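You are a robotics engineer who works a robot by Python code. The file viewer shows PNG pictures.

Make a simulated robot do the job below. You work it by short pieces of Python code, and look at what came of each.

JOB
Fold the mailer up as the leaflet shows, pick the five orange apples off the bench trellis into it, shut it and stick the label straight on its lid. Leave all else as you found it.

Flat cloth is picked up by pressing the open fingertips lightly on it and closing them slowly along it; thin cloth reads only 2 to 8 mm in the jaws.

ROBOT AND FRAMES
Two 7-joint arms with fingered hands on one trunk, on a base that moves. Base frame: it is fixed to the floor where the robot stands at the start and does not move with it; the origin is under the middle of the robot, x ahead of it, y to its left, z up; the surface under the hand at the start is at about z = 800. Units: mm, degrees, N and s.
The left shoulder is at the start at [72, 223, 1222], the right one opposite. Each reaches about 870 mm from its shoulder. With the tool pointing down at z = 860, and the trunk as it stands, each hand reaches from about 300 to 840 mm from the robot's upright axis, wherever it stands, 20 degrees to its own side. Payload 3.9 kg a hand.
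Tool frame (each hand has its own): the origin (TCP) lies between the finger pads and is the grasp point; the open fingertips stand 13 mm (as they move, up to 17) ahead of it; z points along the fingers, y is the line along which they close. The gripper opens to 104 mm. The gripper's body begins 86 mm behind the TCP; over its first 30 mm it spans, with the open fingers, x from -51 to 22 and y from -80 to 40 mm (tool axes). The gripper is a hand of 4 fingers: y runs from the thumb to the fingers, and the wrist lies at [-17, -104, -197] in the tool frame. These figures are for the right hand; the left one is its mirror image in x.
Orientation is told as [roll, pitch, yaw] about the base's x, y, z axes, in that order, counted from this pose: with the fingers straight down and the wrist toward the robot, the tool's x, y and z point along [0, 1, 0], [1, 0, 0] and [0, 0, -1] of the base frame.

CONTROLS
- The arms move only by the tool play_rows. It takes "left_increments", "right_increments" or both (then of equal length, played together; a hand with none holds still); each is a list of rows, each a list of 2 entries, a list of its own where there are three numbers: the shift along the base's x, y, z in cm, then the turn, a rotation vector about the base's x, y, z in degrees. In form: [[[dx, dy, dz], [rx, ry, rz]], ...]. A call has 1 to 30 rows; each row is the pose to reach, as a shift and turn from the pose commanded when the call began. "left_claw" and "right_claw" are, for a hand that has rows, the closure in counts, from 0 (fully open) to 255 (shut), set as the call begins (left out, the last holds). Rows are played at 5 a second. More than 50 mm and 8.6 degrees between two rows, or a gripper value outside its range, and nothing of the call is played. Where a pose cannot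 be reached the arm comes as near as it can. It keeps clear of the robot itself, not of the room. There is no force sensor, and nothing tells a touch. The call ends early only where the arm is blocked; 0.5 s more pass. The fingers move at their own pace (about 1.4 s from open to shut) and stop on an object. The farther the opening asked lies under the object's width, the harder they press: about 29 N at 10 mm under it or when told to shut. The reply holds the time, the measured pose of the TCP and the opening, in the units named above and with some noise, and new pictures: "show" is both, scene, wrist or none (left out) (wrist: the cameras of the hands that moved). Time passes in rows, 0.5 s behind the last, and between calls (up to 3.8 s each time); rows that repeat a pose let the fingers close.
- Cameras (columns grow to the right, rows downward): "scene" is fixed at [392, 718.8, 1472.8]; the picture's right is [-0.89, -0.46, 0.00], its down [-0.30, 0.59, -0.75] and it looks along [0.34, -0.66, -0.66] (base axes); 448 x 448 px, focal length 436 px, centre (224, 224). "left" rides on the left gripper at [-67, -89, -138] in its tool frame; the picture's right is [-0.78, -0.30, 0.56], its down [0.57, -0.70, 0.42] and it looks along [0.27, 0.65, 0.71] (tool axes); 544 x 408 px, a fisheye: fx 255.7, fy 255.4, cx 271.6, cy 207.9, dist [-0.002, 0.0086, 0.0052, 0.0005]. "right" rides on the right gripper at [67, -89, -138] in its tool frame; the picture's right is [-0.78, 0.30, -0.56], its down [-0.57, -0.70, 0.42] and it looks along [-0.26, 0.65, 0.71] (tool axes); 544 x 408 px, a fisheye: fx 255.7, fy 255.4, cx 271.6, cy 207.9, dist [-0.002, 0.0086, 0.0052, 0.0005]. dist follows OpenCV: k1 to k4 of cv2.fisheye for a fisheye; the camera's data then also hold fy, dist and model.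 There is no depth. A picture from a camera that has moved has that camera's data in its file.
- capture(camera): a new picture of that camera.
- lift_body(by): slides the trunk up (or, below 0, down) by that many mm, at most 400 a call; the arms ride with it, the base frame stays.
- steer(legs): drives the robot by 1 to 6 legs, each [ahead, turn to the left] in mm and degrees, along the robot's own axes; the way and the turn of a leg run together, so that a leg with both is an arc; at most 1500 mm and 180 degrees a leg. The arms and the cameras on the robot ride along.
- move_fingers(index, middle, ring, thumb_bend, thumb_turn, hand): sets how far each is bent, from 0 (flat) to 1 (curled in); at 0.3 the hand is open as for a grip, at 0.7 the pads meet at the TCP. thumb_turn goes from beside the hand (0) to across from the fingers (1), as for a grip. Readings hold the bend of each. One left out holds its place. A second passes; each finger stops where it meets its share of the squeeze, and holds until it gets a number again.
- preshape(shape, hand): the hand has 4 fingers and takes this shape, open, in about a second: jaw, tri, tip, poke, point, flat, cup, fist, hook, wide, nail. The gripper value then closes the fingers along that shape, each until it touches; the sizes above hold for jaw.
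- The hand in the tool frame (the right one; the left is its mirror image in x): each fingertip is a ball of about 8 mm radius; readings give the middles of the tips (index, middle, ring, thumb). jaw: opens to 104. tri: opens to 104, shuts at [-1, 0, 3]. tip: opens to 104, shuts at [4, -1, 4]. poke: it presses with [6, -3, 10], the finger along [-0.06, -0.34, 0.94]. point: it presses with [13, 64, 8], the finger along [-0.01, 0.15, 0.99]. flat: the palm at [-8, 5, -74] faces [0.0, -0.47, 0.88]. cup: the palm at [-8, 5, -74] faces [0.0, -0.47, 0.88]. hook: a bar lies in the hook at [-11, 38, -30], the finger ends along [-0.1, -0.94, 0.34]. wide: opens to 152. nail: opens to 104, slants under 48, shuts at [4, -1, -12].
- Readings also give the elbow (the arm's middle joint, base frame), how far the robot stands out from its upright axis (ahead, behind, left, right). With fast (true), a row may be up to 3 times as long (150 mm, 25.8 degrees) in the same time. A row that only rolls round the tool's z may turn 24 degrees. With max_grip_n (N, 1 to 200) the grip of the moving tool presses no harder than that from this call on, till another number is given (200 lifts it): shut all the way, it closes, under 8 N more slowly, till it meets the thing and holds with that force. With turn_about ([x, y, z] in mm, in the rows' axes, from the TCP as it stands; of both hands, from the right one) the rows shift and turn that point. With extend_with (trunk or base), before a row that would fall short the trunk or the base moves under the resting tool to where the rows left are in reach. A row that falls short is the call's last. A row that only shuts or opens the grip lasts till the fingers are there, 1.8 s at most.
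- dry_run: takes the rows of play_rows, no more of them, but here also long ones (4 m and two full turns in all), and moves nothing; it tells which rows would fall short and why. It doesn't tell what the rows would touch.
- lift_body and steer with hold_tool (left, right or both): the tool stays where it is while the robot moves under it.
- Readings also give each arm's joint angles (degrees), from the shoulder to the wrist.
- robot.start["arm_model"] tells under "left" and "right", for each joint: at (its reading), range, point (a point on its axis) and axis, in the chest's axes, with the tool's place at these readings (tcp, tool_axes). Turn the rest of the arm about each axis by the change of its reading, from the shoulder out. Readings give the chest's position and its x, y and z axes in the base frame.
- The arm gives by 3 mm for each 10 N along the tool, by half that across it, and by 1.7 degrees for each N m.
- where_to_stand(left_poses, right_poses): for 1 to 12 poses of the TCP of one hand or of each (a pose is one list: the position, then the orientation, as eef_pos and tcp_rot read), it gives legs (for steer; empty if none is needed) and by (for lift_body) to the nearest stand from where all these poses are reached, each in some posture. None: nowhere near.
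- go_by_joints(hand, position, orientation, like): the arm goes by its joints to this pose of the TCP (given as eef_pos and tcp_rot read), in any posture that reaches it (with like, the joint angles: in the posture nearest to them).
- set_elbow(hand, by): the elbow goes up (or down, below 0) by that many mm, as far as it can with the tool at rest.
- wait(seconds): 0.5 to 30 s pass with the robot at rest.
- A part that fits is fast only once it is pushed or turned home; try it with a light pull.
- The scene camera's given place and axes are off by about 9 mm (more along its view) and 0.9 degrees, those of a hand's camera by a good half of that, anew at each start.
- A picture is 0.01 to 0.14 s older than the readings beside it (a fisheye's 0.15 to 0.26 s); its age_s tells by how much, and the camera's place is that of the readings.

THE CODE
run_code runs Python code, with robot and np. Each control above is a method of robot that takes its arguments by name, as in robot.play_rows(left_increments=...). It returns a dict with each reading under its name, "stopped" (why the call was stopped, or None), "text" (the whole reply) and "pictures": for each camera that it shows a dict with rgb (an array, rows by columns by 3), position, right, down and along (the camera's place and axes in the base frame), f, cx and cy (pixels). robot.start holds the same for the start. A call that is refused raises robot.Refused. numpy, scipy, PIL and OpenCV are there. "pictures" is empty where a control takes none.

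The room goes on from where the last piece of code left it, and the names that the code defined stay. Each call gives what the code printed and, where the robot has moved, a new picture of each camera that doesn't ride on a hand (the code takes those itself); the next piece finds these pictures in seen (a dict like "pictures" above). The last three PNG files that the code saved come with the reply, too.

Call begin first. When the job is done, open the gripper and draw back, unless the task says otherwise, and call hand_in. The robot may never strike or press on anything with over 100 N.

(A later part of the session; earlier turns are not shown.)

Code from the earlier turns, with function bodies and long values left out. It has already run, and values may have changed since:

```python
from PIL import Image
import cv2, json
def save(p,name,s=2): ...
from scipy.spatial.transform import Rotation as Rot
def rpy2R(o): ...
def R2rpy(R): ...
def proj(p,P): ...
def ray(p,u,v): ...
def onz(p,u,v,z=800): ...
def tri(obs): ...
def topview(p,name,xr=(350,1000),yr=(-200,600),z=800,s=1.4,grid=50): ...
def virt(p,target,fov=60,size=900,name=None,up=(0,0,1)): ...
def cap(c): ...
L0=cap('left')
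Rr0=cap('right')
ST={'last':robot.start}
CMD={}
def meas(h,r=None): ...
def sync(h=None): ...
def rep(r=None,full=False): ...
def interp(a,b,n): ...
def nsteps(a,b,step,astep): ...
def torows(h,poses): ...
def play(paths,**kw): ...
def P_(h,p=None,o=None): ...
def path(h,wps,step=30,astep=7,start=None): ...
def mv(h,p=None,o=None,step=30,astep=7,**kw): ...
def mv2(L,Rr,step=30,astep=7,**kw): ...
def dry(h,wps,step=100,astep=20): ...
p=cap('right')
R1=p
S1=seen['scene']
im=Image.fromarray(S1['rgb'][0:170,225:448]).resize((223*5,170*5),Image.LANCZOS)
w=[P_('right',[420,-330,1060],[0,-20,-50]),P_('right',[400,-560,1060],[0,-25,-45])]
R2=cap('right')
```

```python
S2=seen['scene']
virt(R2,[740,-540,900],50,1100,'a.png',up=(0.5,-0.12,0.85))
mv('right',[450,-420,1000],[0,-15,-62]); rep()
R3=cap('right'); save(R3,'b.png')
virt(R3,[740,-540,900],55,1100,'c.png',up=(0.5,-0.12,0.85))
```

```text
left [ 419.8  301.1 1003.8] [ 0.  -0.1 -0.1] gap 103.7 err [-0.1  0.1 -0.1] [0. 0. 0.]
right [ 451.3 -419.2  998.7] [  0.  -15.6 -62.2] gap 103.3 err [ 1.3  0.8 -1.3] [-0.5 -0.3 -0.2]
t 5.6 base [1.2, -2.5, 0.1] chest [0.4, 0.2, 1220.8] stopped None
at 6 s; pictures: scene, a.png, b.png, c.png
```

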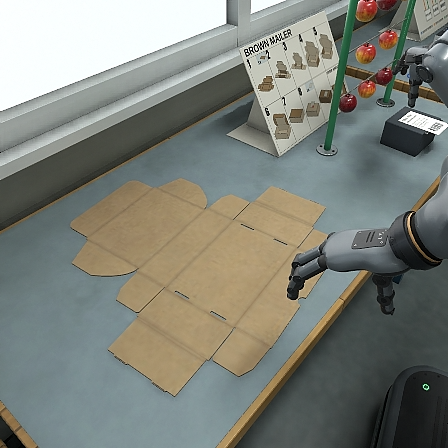

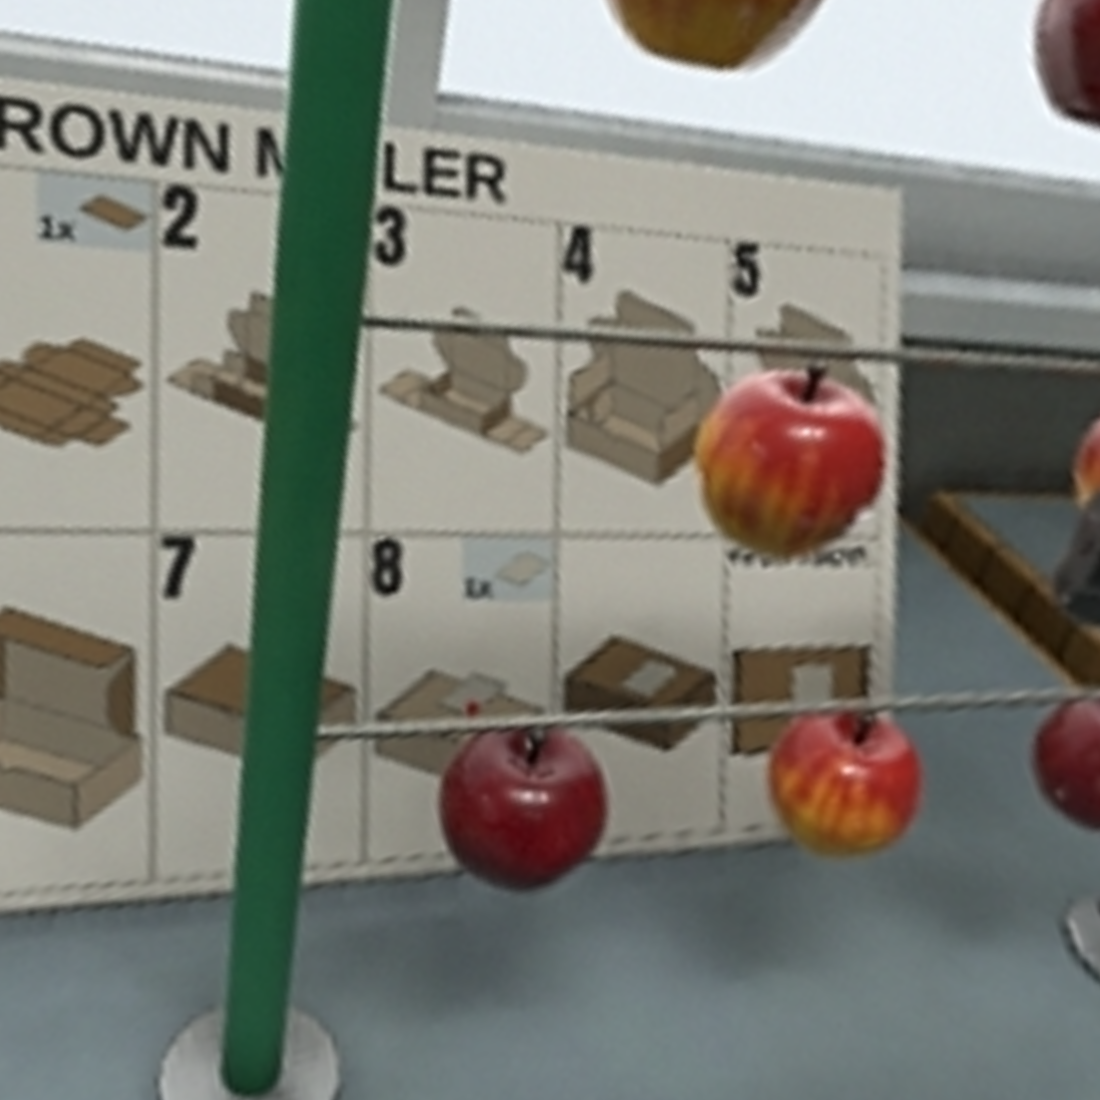

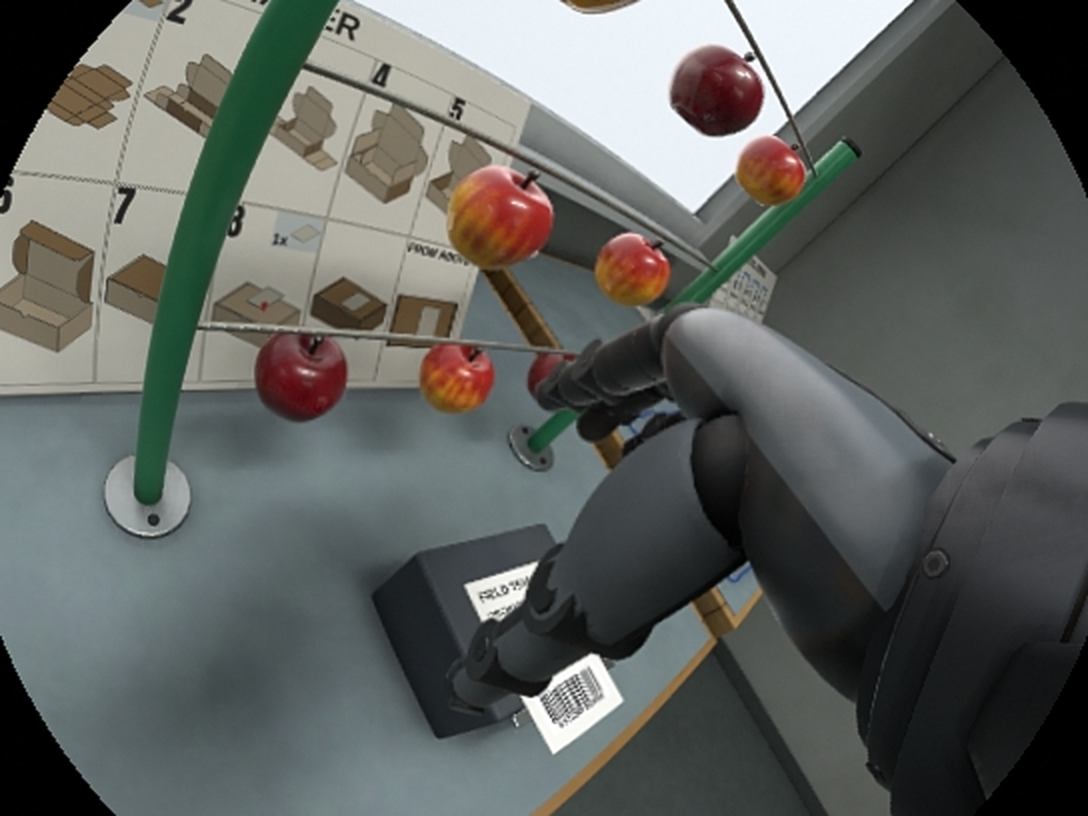

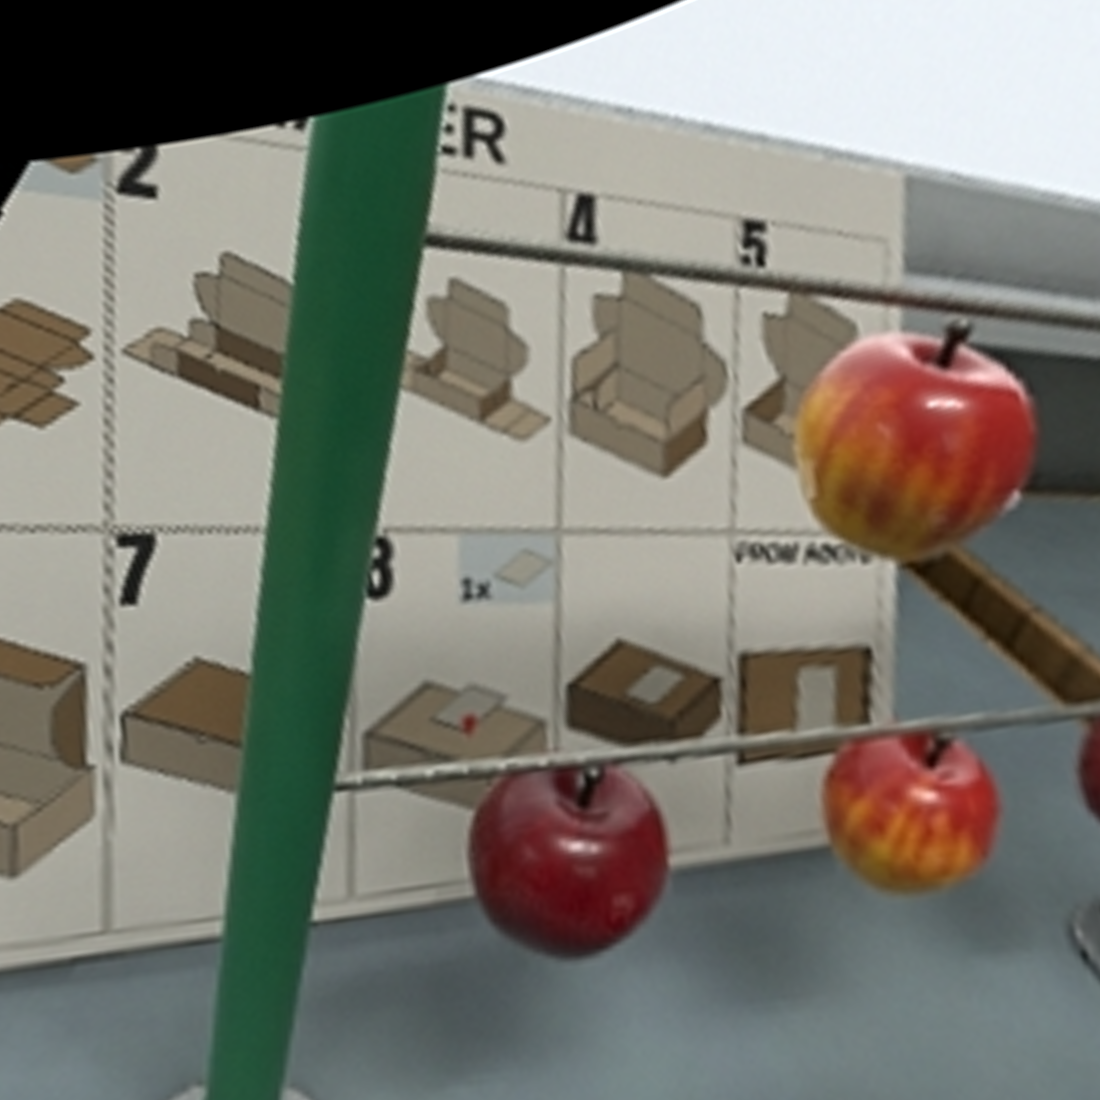

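```python
from scipy.optimize import least_squares
AM=robot.start['arm_model']
def fk(h,q,chest=None,pts=False):
    m=AM[h]; T=np.eye(3); t=np.zeros(3); J=[];A=[]
    for i in range(7):
        ax=np.array(m['axis'][i]);ax=ax/np.linalg.norm(ax); pt=np.array(m['point'][i])
        J.append(T@pt+t);A.append(T@ax)
        Ri=Rot.from_rotvec(ax*np.radians(q[i]-m['at'][i])).as_matrix()
        t=t+T@(pt-Ri@pt); T=T@Ri
    p=T@np.array(m['tcp'])+t; R=T@np.array(m['tool_axes']).T
    if chest is None: chest=(np.array(ST['last']['chest position']),np.array(ST['last']['chest axes']).T)
    c,C=chest
    if pts: return C@p+c, C@R, [C@j+c for j in J],[C@a for a in A]
    return C@p+c, C@R
for h in ['left','right']:
    p,R=fk(h,ST['last'][h+'_joint angles']); print(p,R2rpy(R),meas(h)[0],ST['last'][h+'_tcp_rot'])
def ik(h,pose,q0=None,chest=None,marg=2,it=60):
    q=np.array(ST['last'][h+'_joint angles'] if q0 is None else q0,float); rg=np.array(AM[h]['range']); lo=rg[:,0]+marg;hi=rg[:,1]-marg
    q=np.clip(q,lo,hi)
    for k in range(it):
        p,R,J,A=fk(h,q,chest,True)
        e=np.r_[pose[0]-p,200*Rot.from_matrix(pose[1]@R.T).as_rotvec()]
        if np.linalg.norm(e)<0.3: break
        Jm=np.array([np.r_[np.cross(A[i],p-J[i]),200*A[i]] for i in range(7)]).T
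        free=np.ones(7,bool)
        for _ in range(3):
            Jf=Jm*free; dq=np.degrees(Jf.T@np.linalg.solve(Jf@Jf.T+100*np.eye(6),e))
            bad=((q<=lo+1e-6)&(dq<0))|((q>=hi-1e-6)&(dq>0))
            if not (bad&free).any(): break
            free&=~bad
        mx=np.abs(dq).max()
        if mx>15: dq*=15/mx
        q=np.clip(q+dq,lo,hi)
    return q,np.linalg.norm(e)
w=[P_('right',[440,-300,1030],[0,-15,-45]),P_('right',[560,-100,1000],[0,0,0]),P_('right',[620,0,950],[0,0,0])]
play({'right':path('right',w)}); rep(full=True)
CAL={'right':[Rr0],'left':[L0]}
CAL['right'].append(cap('right')); save(CAL['right'][-1],'a.png')
```

```text
[ 420.   300.8 1002.1] [-0.  0. -0.] [ 419.8  301.1 1003.8] [0.0, -0.1, -0.1]
[ 452.7 -418.8  999.1] [ -0.1 -15.5 -62.2] [ 451.3 -419.2  998.7] [0.0, -15.6, -62.2]
left [ 419.7  300.8 1003.9] [ 0.  -0.1 -0.1] gap 103.7 err [-0.2 -0.2  0. ] [0. 0. 0.]
   j [6.1, -9.1, 10.9, 143.7, -3.2, -111.2, -13.7] elb [127.9, 180.4, 938.4] bend [0.3, 0.3, 0.3, 0.3, 0.98] tips [[-11.5, 59.6, 3.5], [10.8, 59.0, 3.6], [35.0, 60.8, -0.4], [0.2, -60.5, 1.7]]
right [620.9   1.1 949.4] [ 0.  -0.2 -0.1] gap 103.3 err [ 0.9  1.1 -0.6] [-0.  -0.2 -0.1]
   j [39.5, 12.0, -40.1, 93.4, 7.1, -88.7, 51.1] elb [280.8, -240.6, 1018.3] bend [0.3, 0.3, 0.3, 0.3, 0.98] tips [[11.8, 58.7, 3.4], [-10.7, 60.0, 3.7], [-35.4, 60.2, 0.5], [0.0, -59.6, 1.1]]
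t 9.8 base [1.2, -2.5, 0.1] chest [0.3, -0.2, 1221.1] stopped None
at 10 s; pictures: scene, a.png
```

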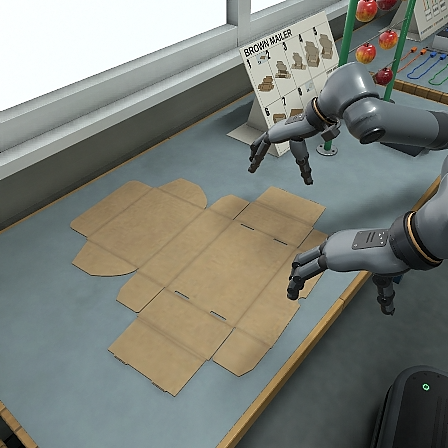

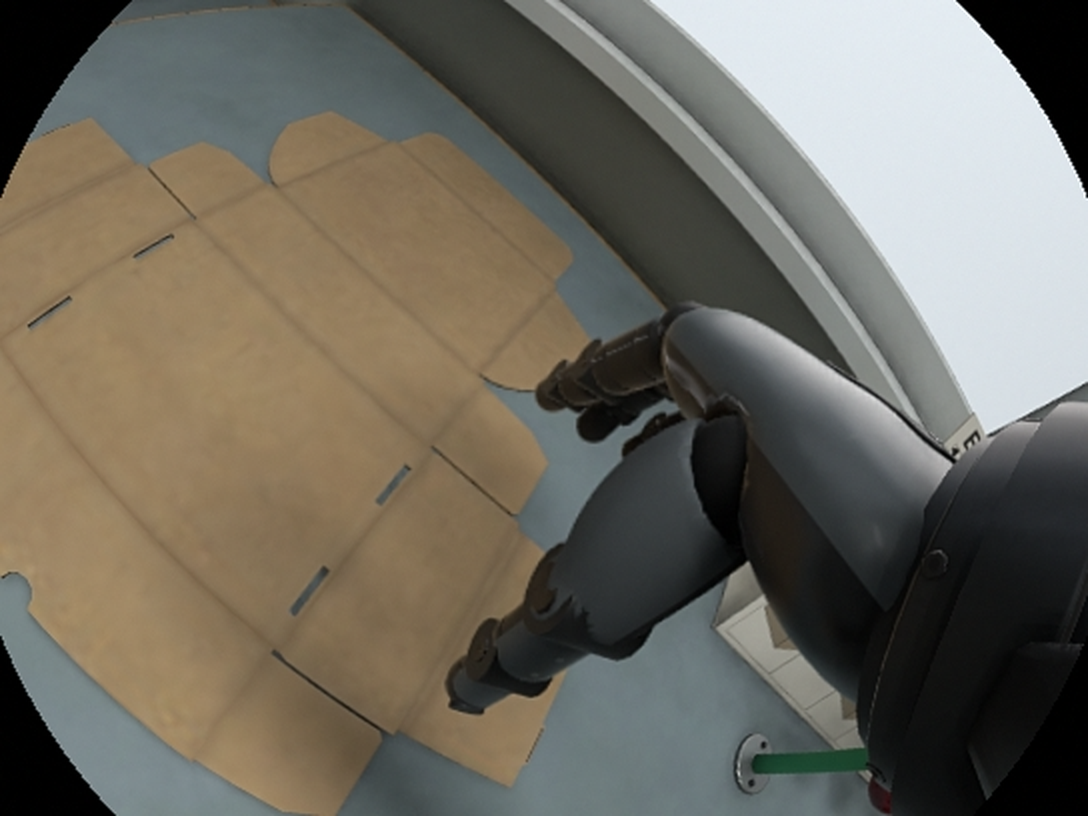

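```python
def capS(h):
    robot.wait(seconds=0.5); r=robot.capture(camera=h); p=r['pictures'][h]; p['h']=h; return p
mv('left',[520,420,1000],[0,0,0])
CAL['left'].append(capS('left'))
for p_,o_ in [([620,20,960],[0,0,45]),([640,-20,900],[0,0,20]),([600,120,980],[0,10,10]),([700,60,950],[0,0,70]),([560,-60,900],[0,-10,30])]:
    if not mv('right',p_,o_): rep()
    CAL['right'].append(capS('right'))
mv('right',[560,-140,1000],[0,0,0])
for p_,o_ in [([620,300,960],[0,0,-45]),([640,330,900],[0,0,-20]),([600,200,980],[0,10,-10]),([700,260,950],[0,0,-70]),([580,380,900],[0,-10,-30])]:
    if not mv('left',p_,o_): rep()
    CAL['left'].append(capS('left'))
rep()
def montage(ps,name,cols=3,s=1):
    ims=[p['rgb'] if isinstance(p,dict) else p for p in ps]
    h=max(i.shape[0] for i in ims);w=max(i.shape[1] for i in ims);rows=(len(ims)+cols-1)//cols
    M=np.zeros((rows*h,cols*w,3),np.uint8)
    for k,i in enumerate(ims): M[k//cols*h:k//cols*h+i.shape[0],k%cols*w:k%cols*w+i.shape[1]]=i
    Image.fromarray(M).resize((int(cols*w*s),int(rows*h*s)),Image.LANCZOS).save(name)
montage(CAL['right'][1:],'a.png');montage(CAL['left'][1:],'b.png')
```

```text
left [579.9 380.5 898.1] [ -0.1  -9.9 -29.9] gap 103.7 err [-0.1  0.5 -1.9] [-0.   0.1  0.1]
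right [ 563.1 -139.1  998.8] [-0.2 -0.3 -0.3] gap 103.3 err [ 3.1  0.9 -1.2] [-0.2 -0.3 -0.3]
t 35.9 base [1.2, -2.5, 0.1] chest [0.5, -1.4, 1221.2] stopped None
at 36 s; pictures: scene, a.png, b.png
```

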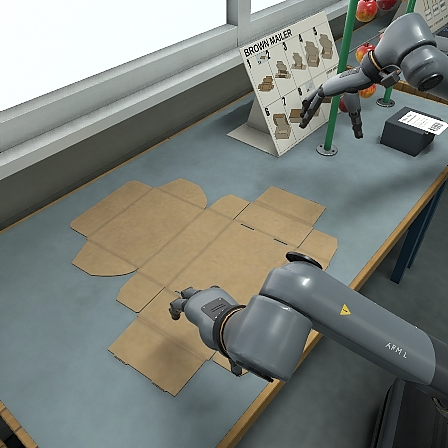

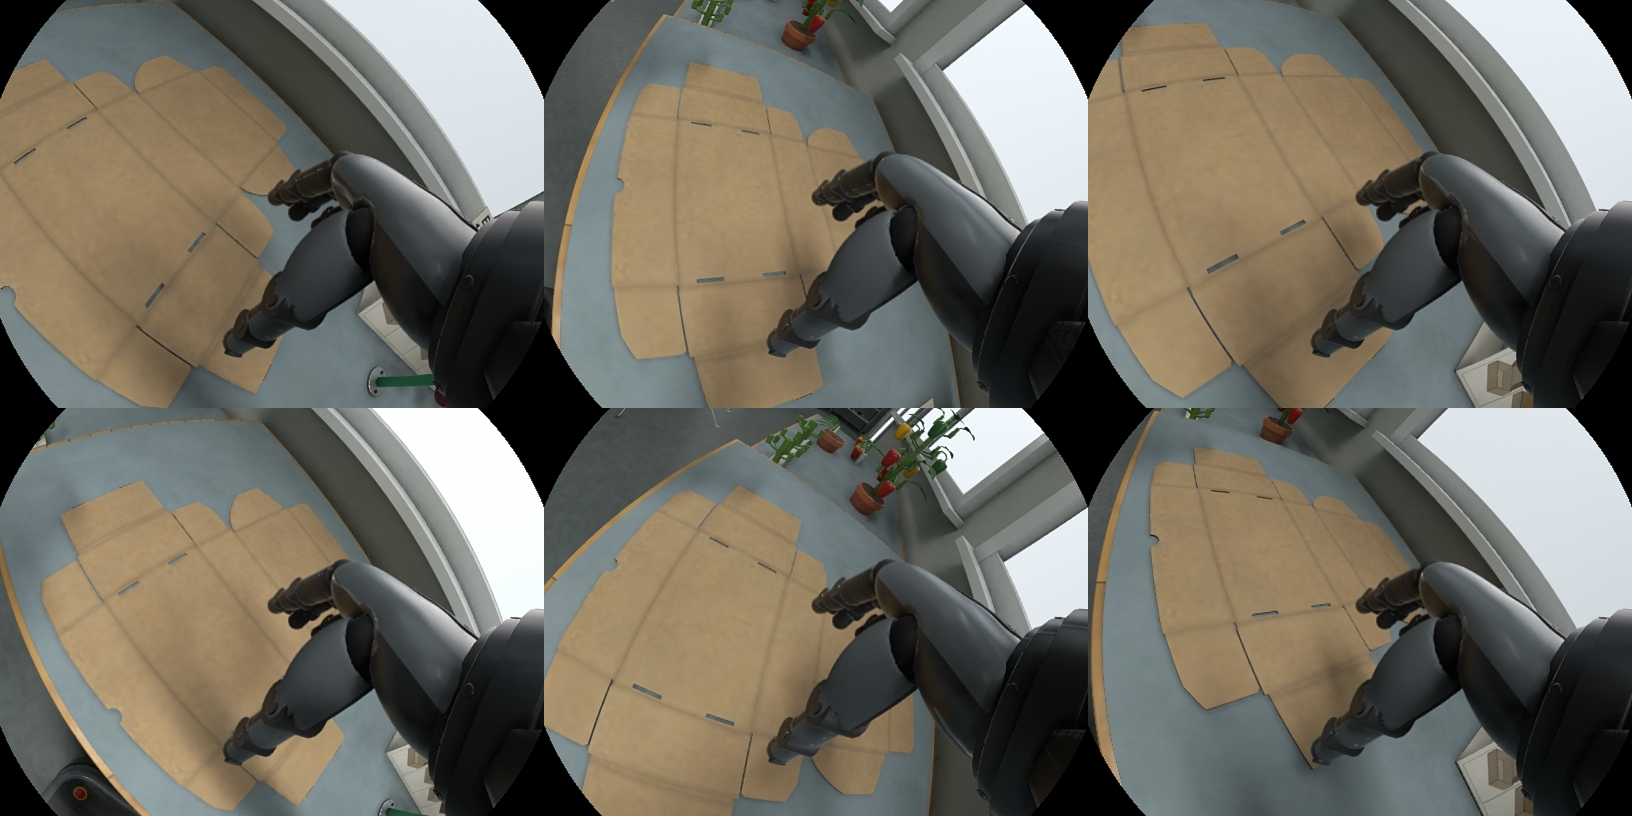

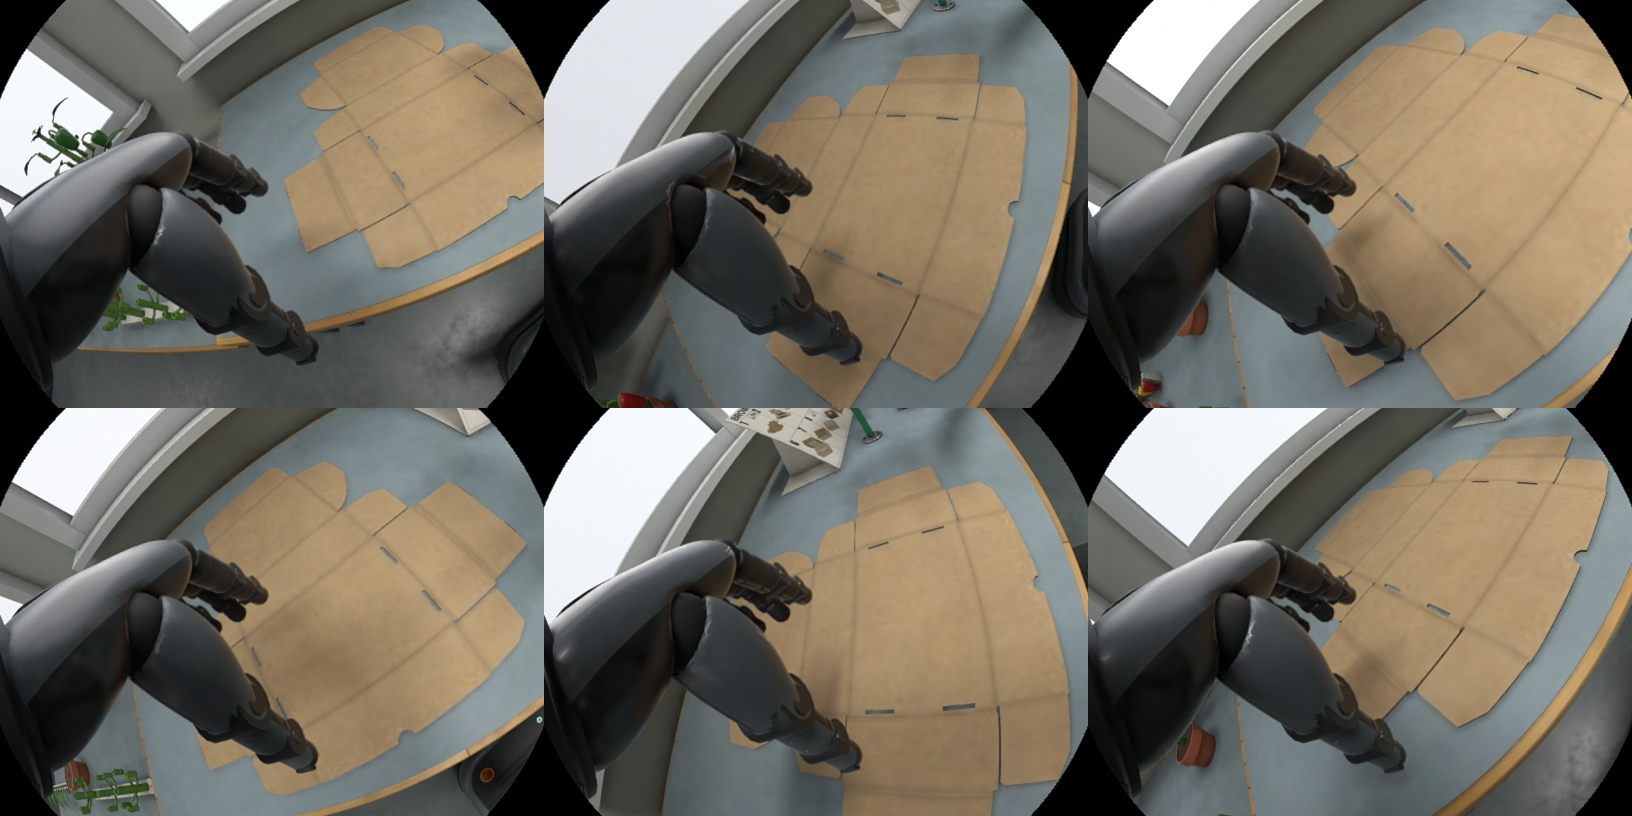

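```python
def patch(p,c,half,z=802,s=2):
    n=int(half*2*s)+1
    X,Y=np.meshgrid(c[0]+half-np.arange(n)/s,c[1]+half-np.arange(n)/s,indexing='ij')
    uv=proj(p,np.stack([X.ravel(),Y.ravel(),np.full(X.size,z)],-1)).reshape(n,n,2).astype(np.float32)
    im=cv2.remap(p['rgb'],uv[...,0],uv[...,1],cv2.INTER_CUBIC).astype(np.float32)
    return im
def brown(im): 
    b=(im[...,0]-im[...,2])/(im.sum(-1)+60)
    return np.clip((b+0.02)/0.15,0,1)
feat=[(712,268),(630,279),(682,28),(595,39),(765,432),(617,452),(695,-138),(542,-122),(590,289),(556,38),(752,266),(720,20),(502,175),(832,250),(802,14),(965,303),(920,-65),(540,373),(482,-27),(822,337),(772,-62)]
views=[('right',p) for p in CAL['right']]+[('left',p) for p in CAL['left']]+[('scene',cap('scene')),('scene',S2)]
ref=S2
obs=[]
for fi,c in enumerate(feat):
    T=patch(ref,c,24); Tb=brown(T)
    if T.mean(-1).min()<15: continue
    for vi,(h,p) in enumerate(views):
        I=patch(p,c,44); res=cv2.matchTemplate(brown(I).astype(np.float32),Tb.astype(np.float32),cv2.TM_CCOEFF_NORMED)
        _,mx,_,loc=cv2.minMaxLoc(res)
        sub=I[loc[1]:loc[1]+97,loc[0]:loc[0]+97]
        dark=(sub.mean(-1)<60).mean()
        if mx>(0.62 if fi<4 else 0.9) and dark<0.04 and 0<min(loc) and max(loc)<80:
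            X=np.array([c[0]+20-loc[1]/2,c[1]+20-loc[0]/2,802]); obs.append((vi,fi,proj(p,X)[0],mx))
print(len(obs))
def corr(p,h,cor):
    q=dict(p); B=np.array([p['right'],p['down'],p['along']]).T
    q['position']=p['position']+B@cor[:3]; B2=B@Rot.from_rotvec(np.radians(cor[3:6])).as_matrix()
    q['right'],q['down'],q['along']=B2.T
    return q
def resf(x):
    cors={'right':x[:6],'left':x[6:12],'scene':x[12:18]}; z=x[18]; F=x[19:].reshape(-1,2)
    ps=[corr(p,h,cors[h]) for h,p in views]
    r=[proj(ps[vi],[*F[fi],z])[0]-uv for vi,fi,uv,_ in obs]
    pri=np.r_[x[:3]/4,x[3:6]/0.5,x[6:9]/4,x[9:12]/0.5,x[12:15]/8,x[15:18]/0.9]*0.7
    return np.r_[np.ravel(r),pri,(F-np.array(feat)).ravel()*0.001]
x0=np.r_[np.zeros(18),802,np.ravel(feat)]
sol=least_squares(resf,x0,loss='soft_l1',f_scale=0.7)
x=sol.x; np.set_printoptions(precision=2)
print(x[:18].reshape(3,6),x[18]); rr=sol.fun[:2*len(obs)].reshape(-1,2); print(np.median(np.linalg.norm(rr,axis=1)), np.percentile(np.linalg.norm(rr,axis=1),90))
for vi in range(len(views)):
    m=[i for i,o in enumerate(obs) if o[0]==vi]; print(vi,views[vi][0],len(m),np.median(rr[m],0) if m else '')
COR={'right':x[:6],'left':x[6:12],'scene':x[12:18]}
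np.set_printoptions(precision=1)
print(x[19:].reshape(-1,2)[:4])
```

```text
97
[[ 2.62 -2.   -2.3   0.14  0.03 -0.12]
 [ 1.58  3.71 16.69 -0.02  0.3   0.3 ]
 [ 0.47 -1.57 -0.23 -0.35  0.32  0.53]] 800.4226024439236
0.43694536518726323 0.9358299761739791
0 right 6 [0.01 0.09]
1 right 6 [-0.04  0.79]
2 right 6 [ 0.35 -0.38]
3 right 4 [ 0.52 -0.3 ]
4 right 6 [-0.43 -0.09]
5 right 5 [0.38 0.06]
6 right 5 [-0.2   0.35]
7 left 9 [ 0.17 -0.07]
8 left 8 [0.26 0.09]
9 left 7 [-0.31  0.48]
10 left 1 [-0.67  0.13]
11 left 5 [ 0.33 -0.11]
12 left 6 [-0.25 -0.88]
13 left 2 [0.15 0.01]
14 scene 8 [-0.03  0.08]
15 scene 13 [-0. -0.]
[[712.  268. ]
 [625.9 279.3]
 [682.   28. ]
 [595.   39. ]]
at 36 s; pictures: none, as the robot has not moved
```

```python
def boxview(p,name,c,yaw,ur=(-180,400),vr=(-320,320),z=801,s=2,grid=20):
    H=int((ur[1]-ur[0])*s);W=int((vr[1]-vr[0])*s)
    U,V=np.meshgrid(ur[1]-np.arange(H)/s,vr[1]-np.arange(W)/s,indexing='ij')
    ca,sa=np.cos(np.radians(yaw)),np.sin(np.radians(yaw))
    X=c[0]+ca*U-sa*V;Y=c[1]+sa*U+ca*V
    uv=proj(p,np.stack([X.ravel(),Y.ravel(),np.full(X.size,z)],-1)).reshape(H,W,2).astype(np.float32)
    im=cv2.remap(p['rgb'],uv[...,0],uv[...,1],cv2.INTER_CUBIC).copy()
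    if grid:
        for x in range(int(np.ceil(ur[0]/grid)*grid),int(ur[1]),grid):
            r=int((ur[1]-x)*s); cv2.putText(im,str(x),(0,r+4),0,0.4,(255,255,0),1)
            for y in range(int(np.ceil(vr[0]/grid)*grid),int(vr[1]),grid):
                cc=int((vr[1]-y)*s); cv2.drawMarker(im,(cc,r),(255,0,0),cv2.MARKER_CROSS,3,1)
        for y in range(int(np.ceil(vr[0]/grid)*grid),int(vr[1]),grid):
            cc=int((vr[1]-y)*s); cv2.putText(im,str(y),(cc-12,12),0,0.35,(255,255,0),1)
    if name: Image.fromarray(im).save(name)
    return im
boxview(corr(S2,'scene',COR['scene']),'a.png',(654,153.5),-7.2)
boxview(corr(CAL['right'][1],'right',COR['right']),'b.png',(654,153.5),-7.2,vr=(-320,80),s=2.4)
boxview(corr(CAL['left'][4],'left',COR['left']),'c.png',(654,153.5),-7.2)
```

```text
at 36 s; pictures: a.png, b.png, c.png
```

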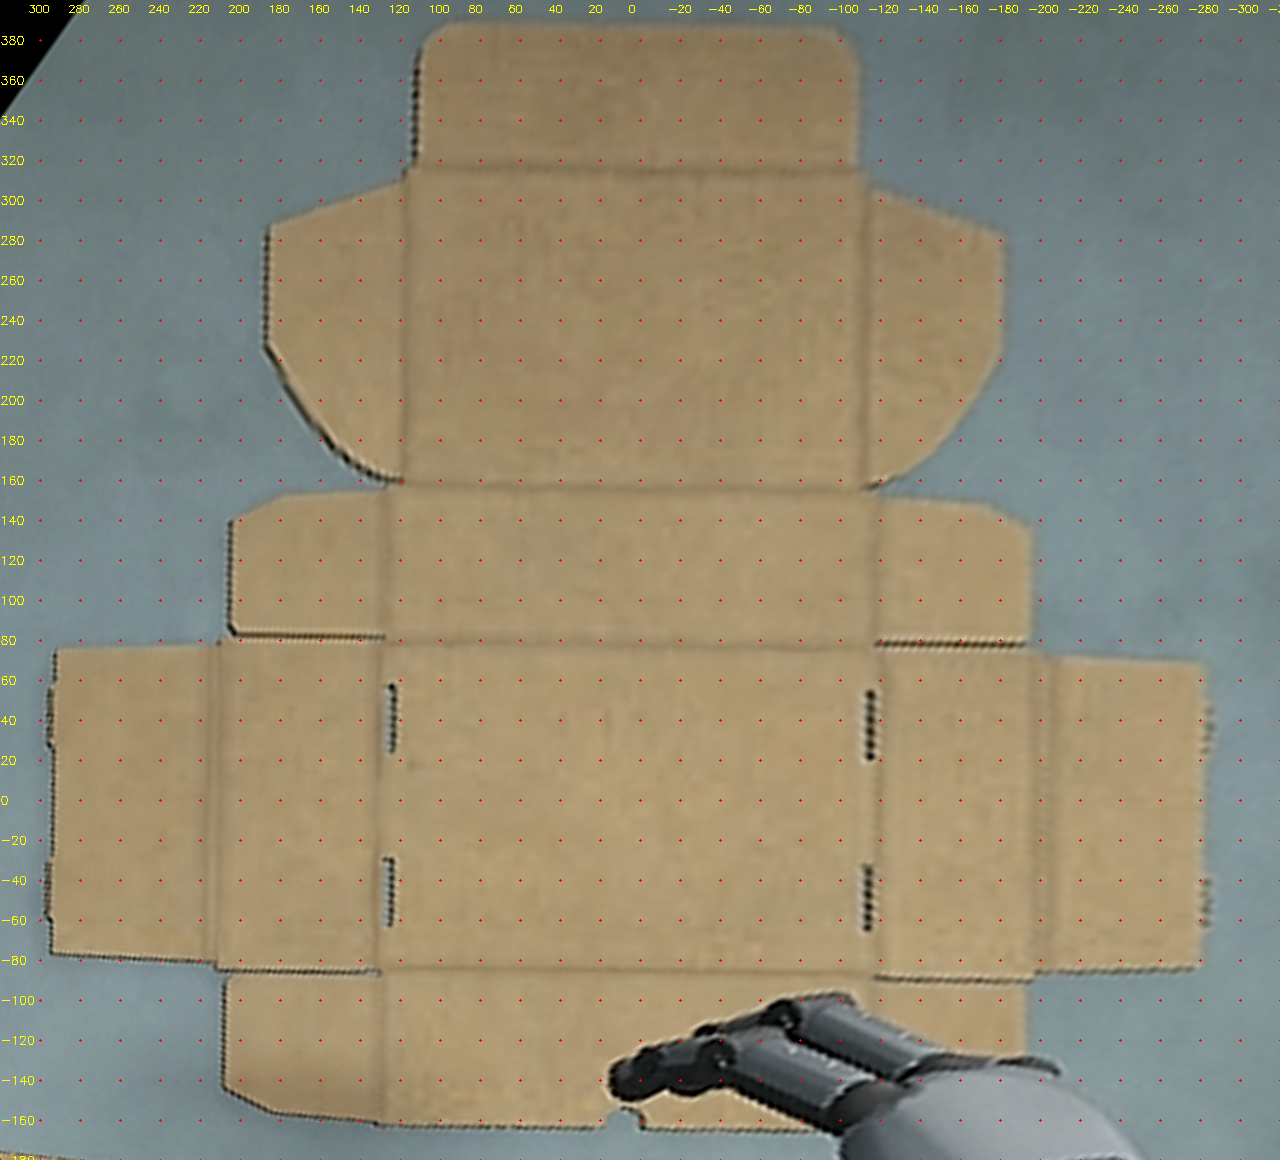

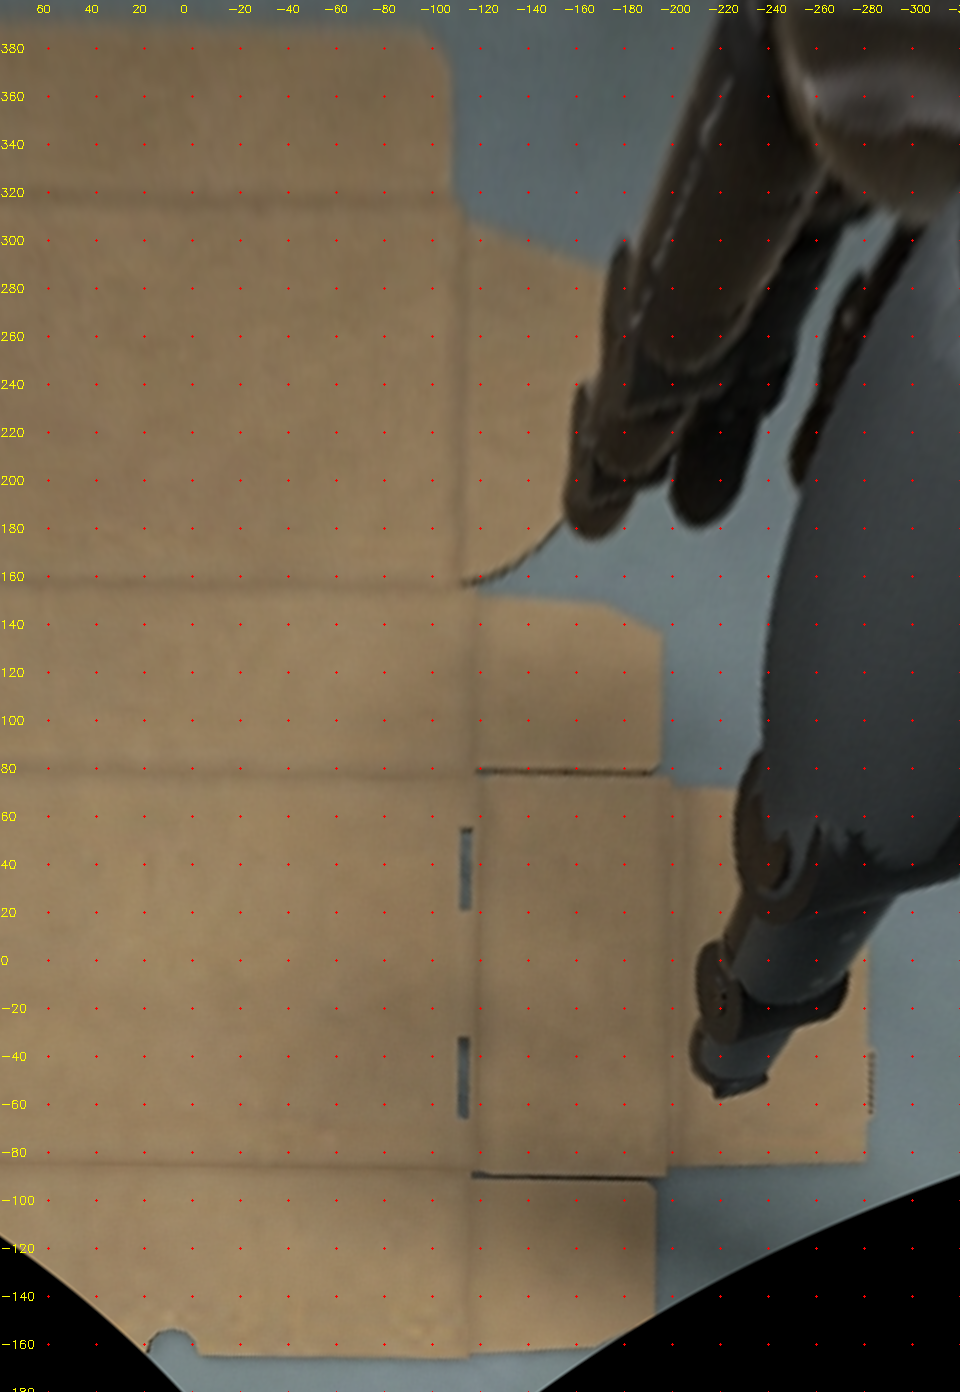

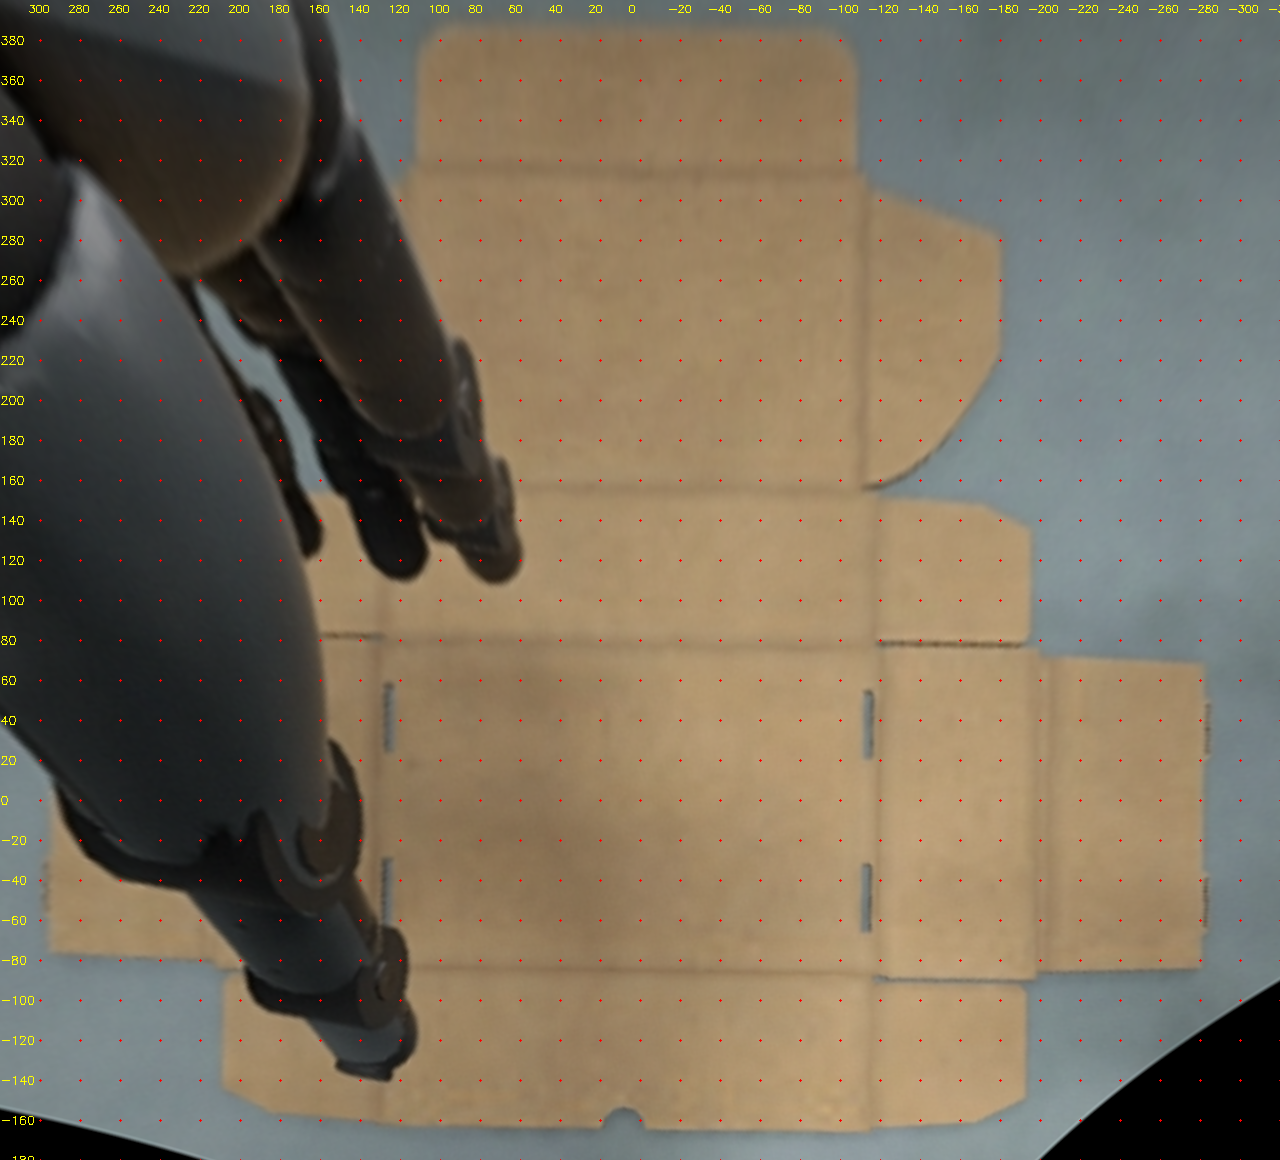

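```python
def cap(c,w=True):
    if w: ST['last']=robot.wait(seconds=0.5)
    p=robot.capture(camera=c)['pictures'][c]; return corr(p,c,COR[c])
def shape(h,s):
    r=robot.preshape(shape=s,hand=h); ST['last']=r; return r
def claw(h,c,n=1,**kw):
    return play({h:[CMD[h]]*n},**{h+'_claw':int(c)},**kw)
def tips(h,r=None):
    r=r or ST['last']; p,R=meas(h,r); return np.array(r[h+'_fingertips'])@R.T+p
def fing(h,**kw):
    r=robot.move_fingers(hand=h,**kw); ST['last']=r; return r
mv('left',[620,330,930],[0,-20,-45])
mv('right',[660,40,920],[0,0,-10])
mv('left',[660,230,900],[0,-25,-45]); rep()
ims=[]
def look(tag):
    p=cap('left'); v=virt(p,meas('right')[0]+[-20,0,50],50,500); im=v['rgb'].copy()
    for t in proj(v,tips('right')): cv2.circle(im,(int(t[0]),int(t[1])),2,(255,0,0),-1)
    cv2.putText(im,tag,(5,20),0,0.7,(255,255,0),2); ims.append(im)
    print(tag,ST['last']['right_finger_gap'],ST['last']['right_bend'],ST['last']['right_fingertips'])
look('jaw')
shape('right','nail'); look('nail0')
for c in [150,200,255]:
    claw('right',c,3); look('nail%d'%c)
for s in ['poke','point','flat','hook']:
    shape('right',s); look(s)
montage(ims,'a.png')
```

```text
left [659.7 229.8 899.4] [  0.1 -24.7 -44.9] gap 103.8 err [-0.3 -0.2 -0.6] [0.3 0.1 0.1]
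right [661.8  41.5 918.9] [ -0.3  -0.2 -10.2] gap 103.3 err [ 1.8  1.5 -1.1] [-0.3 -0.1 -0.2]
t 41.0 base [1.2, -2.5, 0.1] chest [0.8, 0.1, 1221.6] stopped None
jaw 103.3 [0.3, 0.3, 0.3, 0.3, 0.98] [[11.8, 58.7, 3.4], [-10.7, 60.0, 3.7], [-35.4, 60.2, 0.5], [0.0, -59.6, 1.1]]
nail0 98.2 [0.32, 0.93, 0.95, 0.3, 0.98] [[11.6, 57.7, 2.6], [-10.1, -4.3, -45.7], [-29.9, -7.1, -54.2], [0.0, -59.6, 1.1]]
nail150 42.8 [0.63, 0.93, 0.95, 0.42, 1.0] [[9.7, 28.5, -11.8], [-11.0, -3.1, -45.9], [-29.9, -7.1, -54.2], [0.7, -30.4, -12.6]]
nail200 23.2 [0.72, 0.93, 0.95, 0.5, 1.0] [[9.3, 18.8, -11.5], [-11.0, -3.1, -45.9], [-29.9, -7.1, -54.2], [-0.5, -20.1, -13.3]]
nail255 0.0 [0.77, 0.99, 1.0, 0.57, 1.0] [[7.9, 0.7, -12.9], [-10.9, -3.4, -54.7], [-29.9, -5.9, -61.0], [-2.1, -4.2, -15.0]]
poke 0.0 [0.74, 0.93, 0.95, 1.0, 0.86] [[5.6, -8.4, -0.9], [-11.6, -3.0, -45.7], [-29.9, -6.4, -54.0], [17.5, -1.6, -35.6]]
point 95.6 [0.29, 1.0, 1.0, 1.0, 0.87] [[13.3, 63.6, -0.4], [-10.6, -7.3, -55.1], [-30.1, -10.3, -61.5], [18.5, 29.7, -26.2]]
flat 95.6 [0.0, 0.0, 0.0, 0.7, 0.0] [[17.3, 94.5, -23.8], [-11.2, 106.4, -19.2], [-38.7, 96.9, -23.3], [40.6, 55.9, -46.4]]
hook 40.4 [0.59, 0.53, 0.58, 0.75, 0.14] [[10.4, 34.5, -15.8], [-10.9, 37.1, -10.2], [-33.6, 31.9, -15.3], [49.7, 48.6, -40.6]]
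at 58 s; pictures: scene, a.png
```

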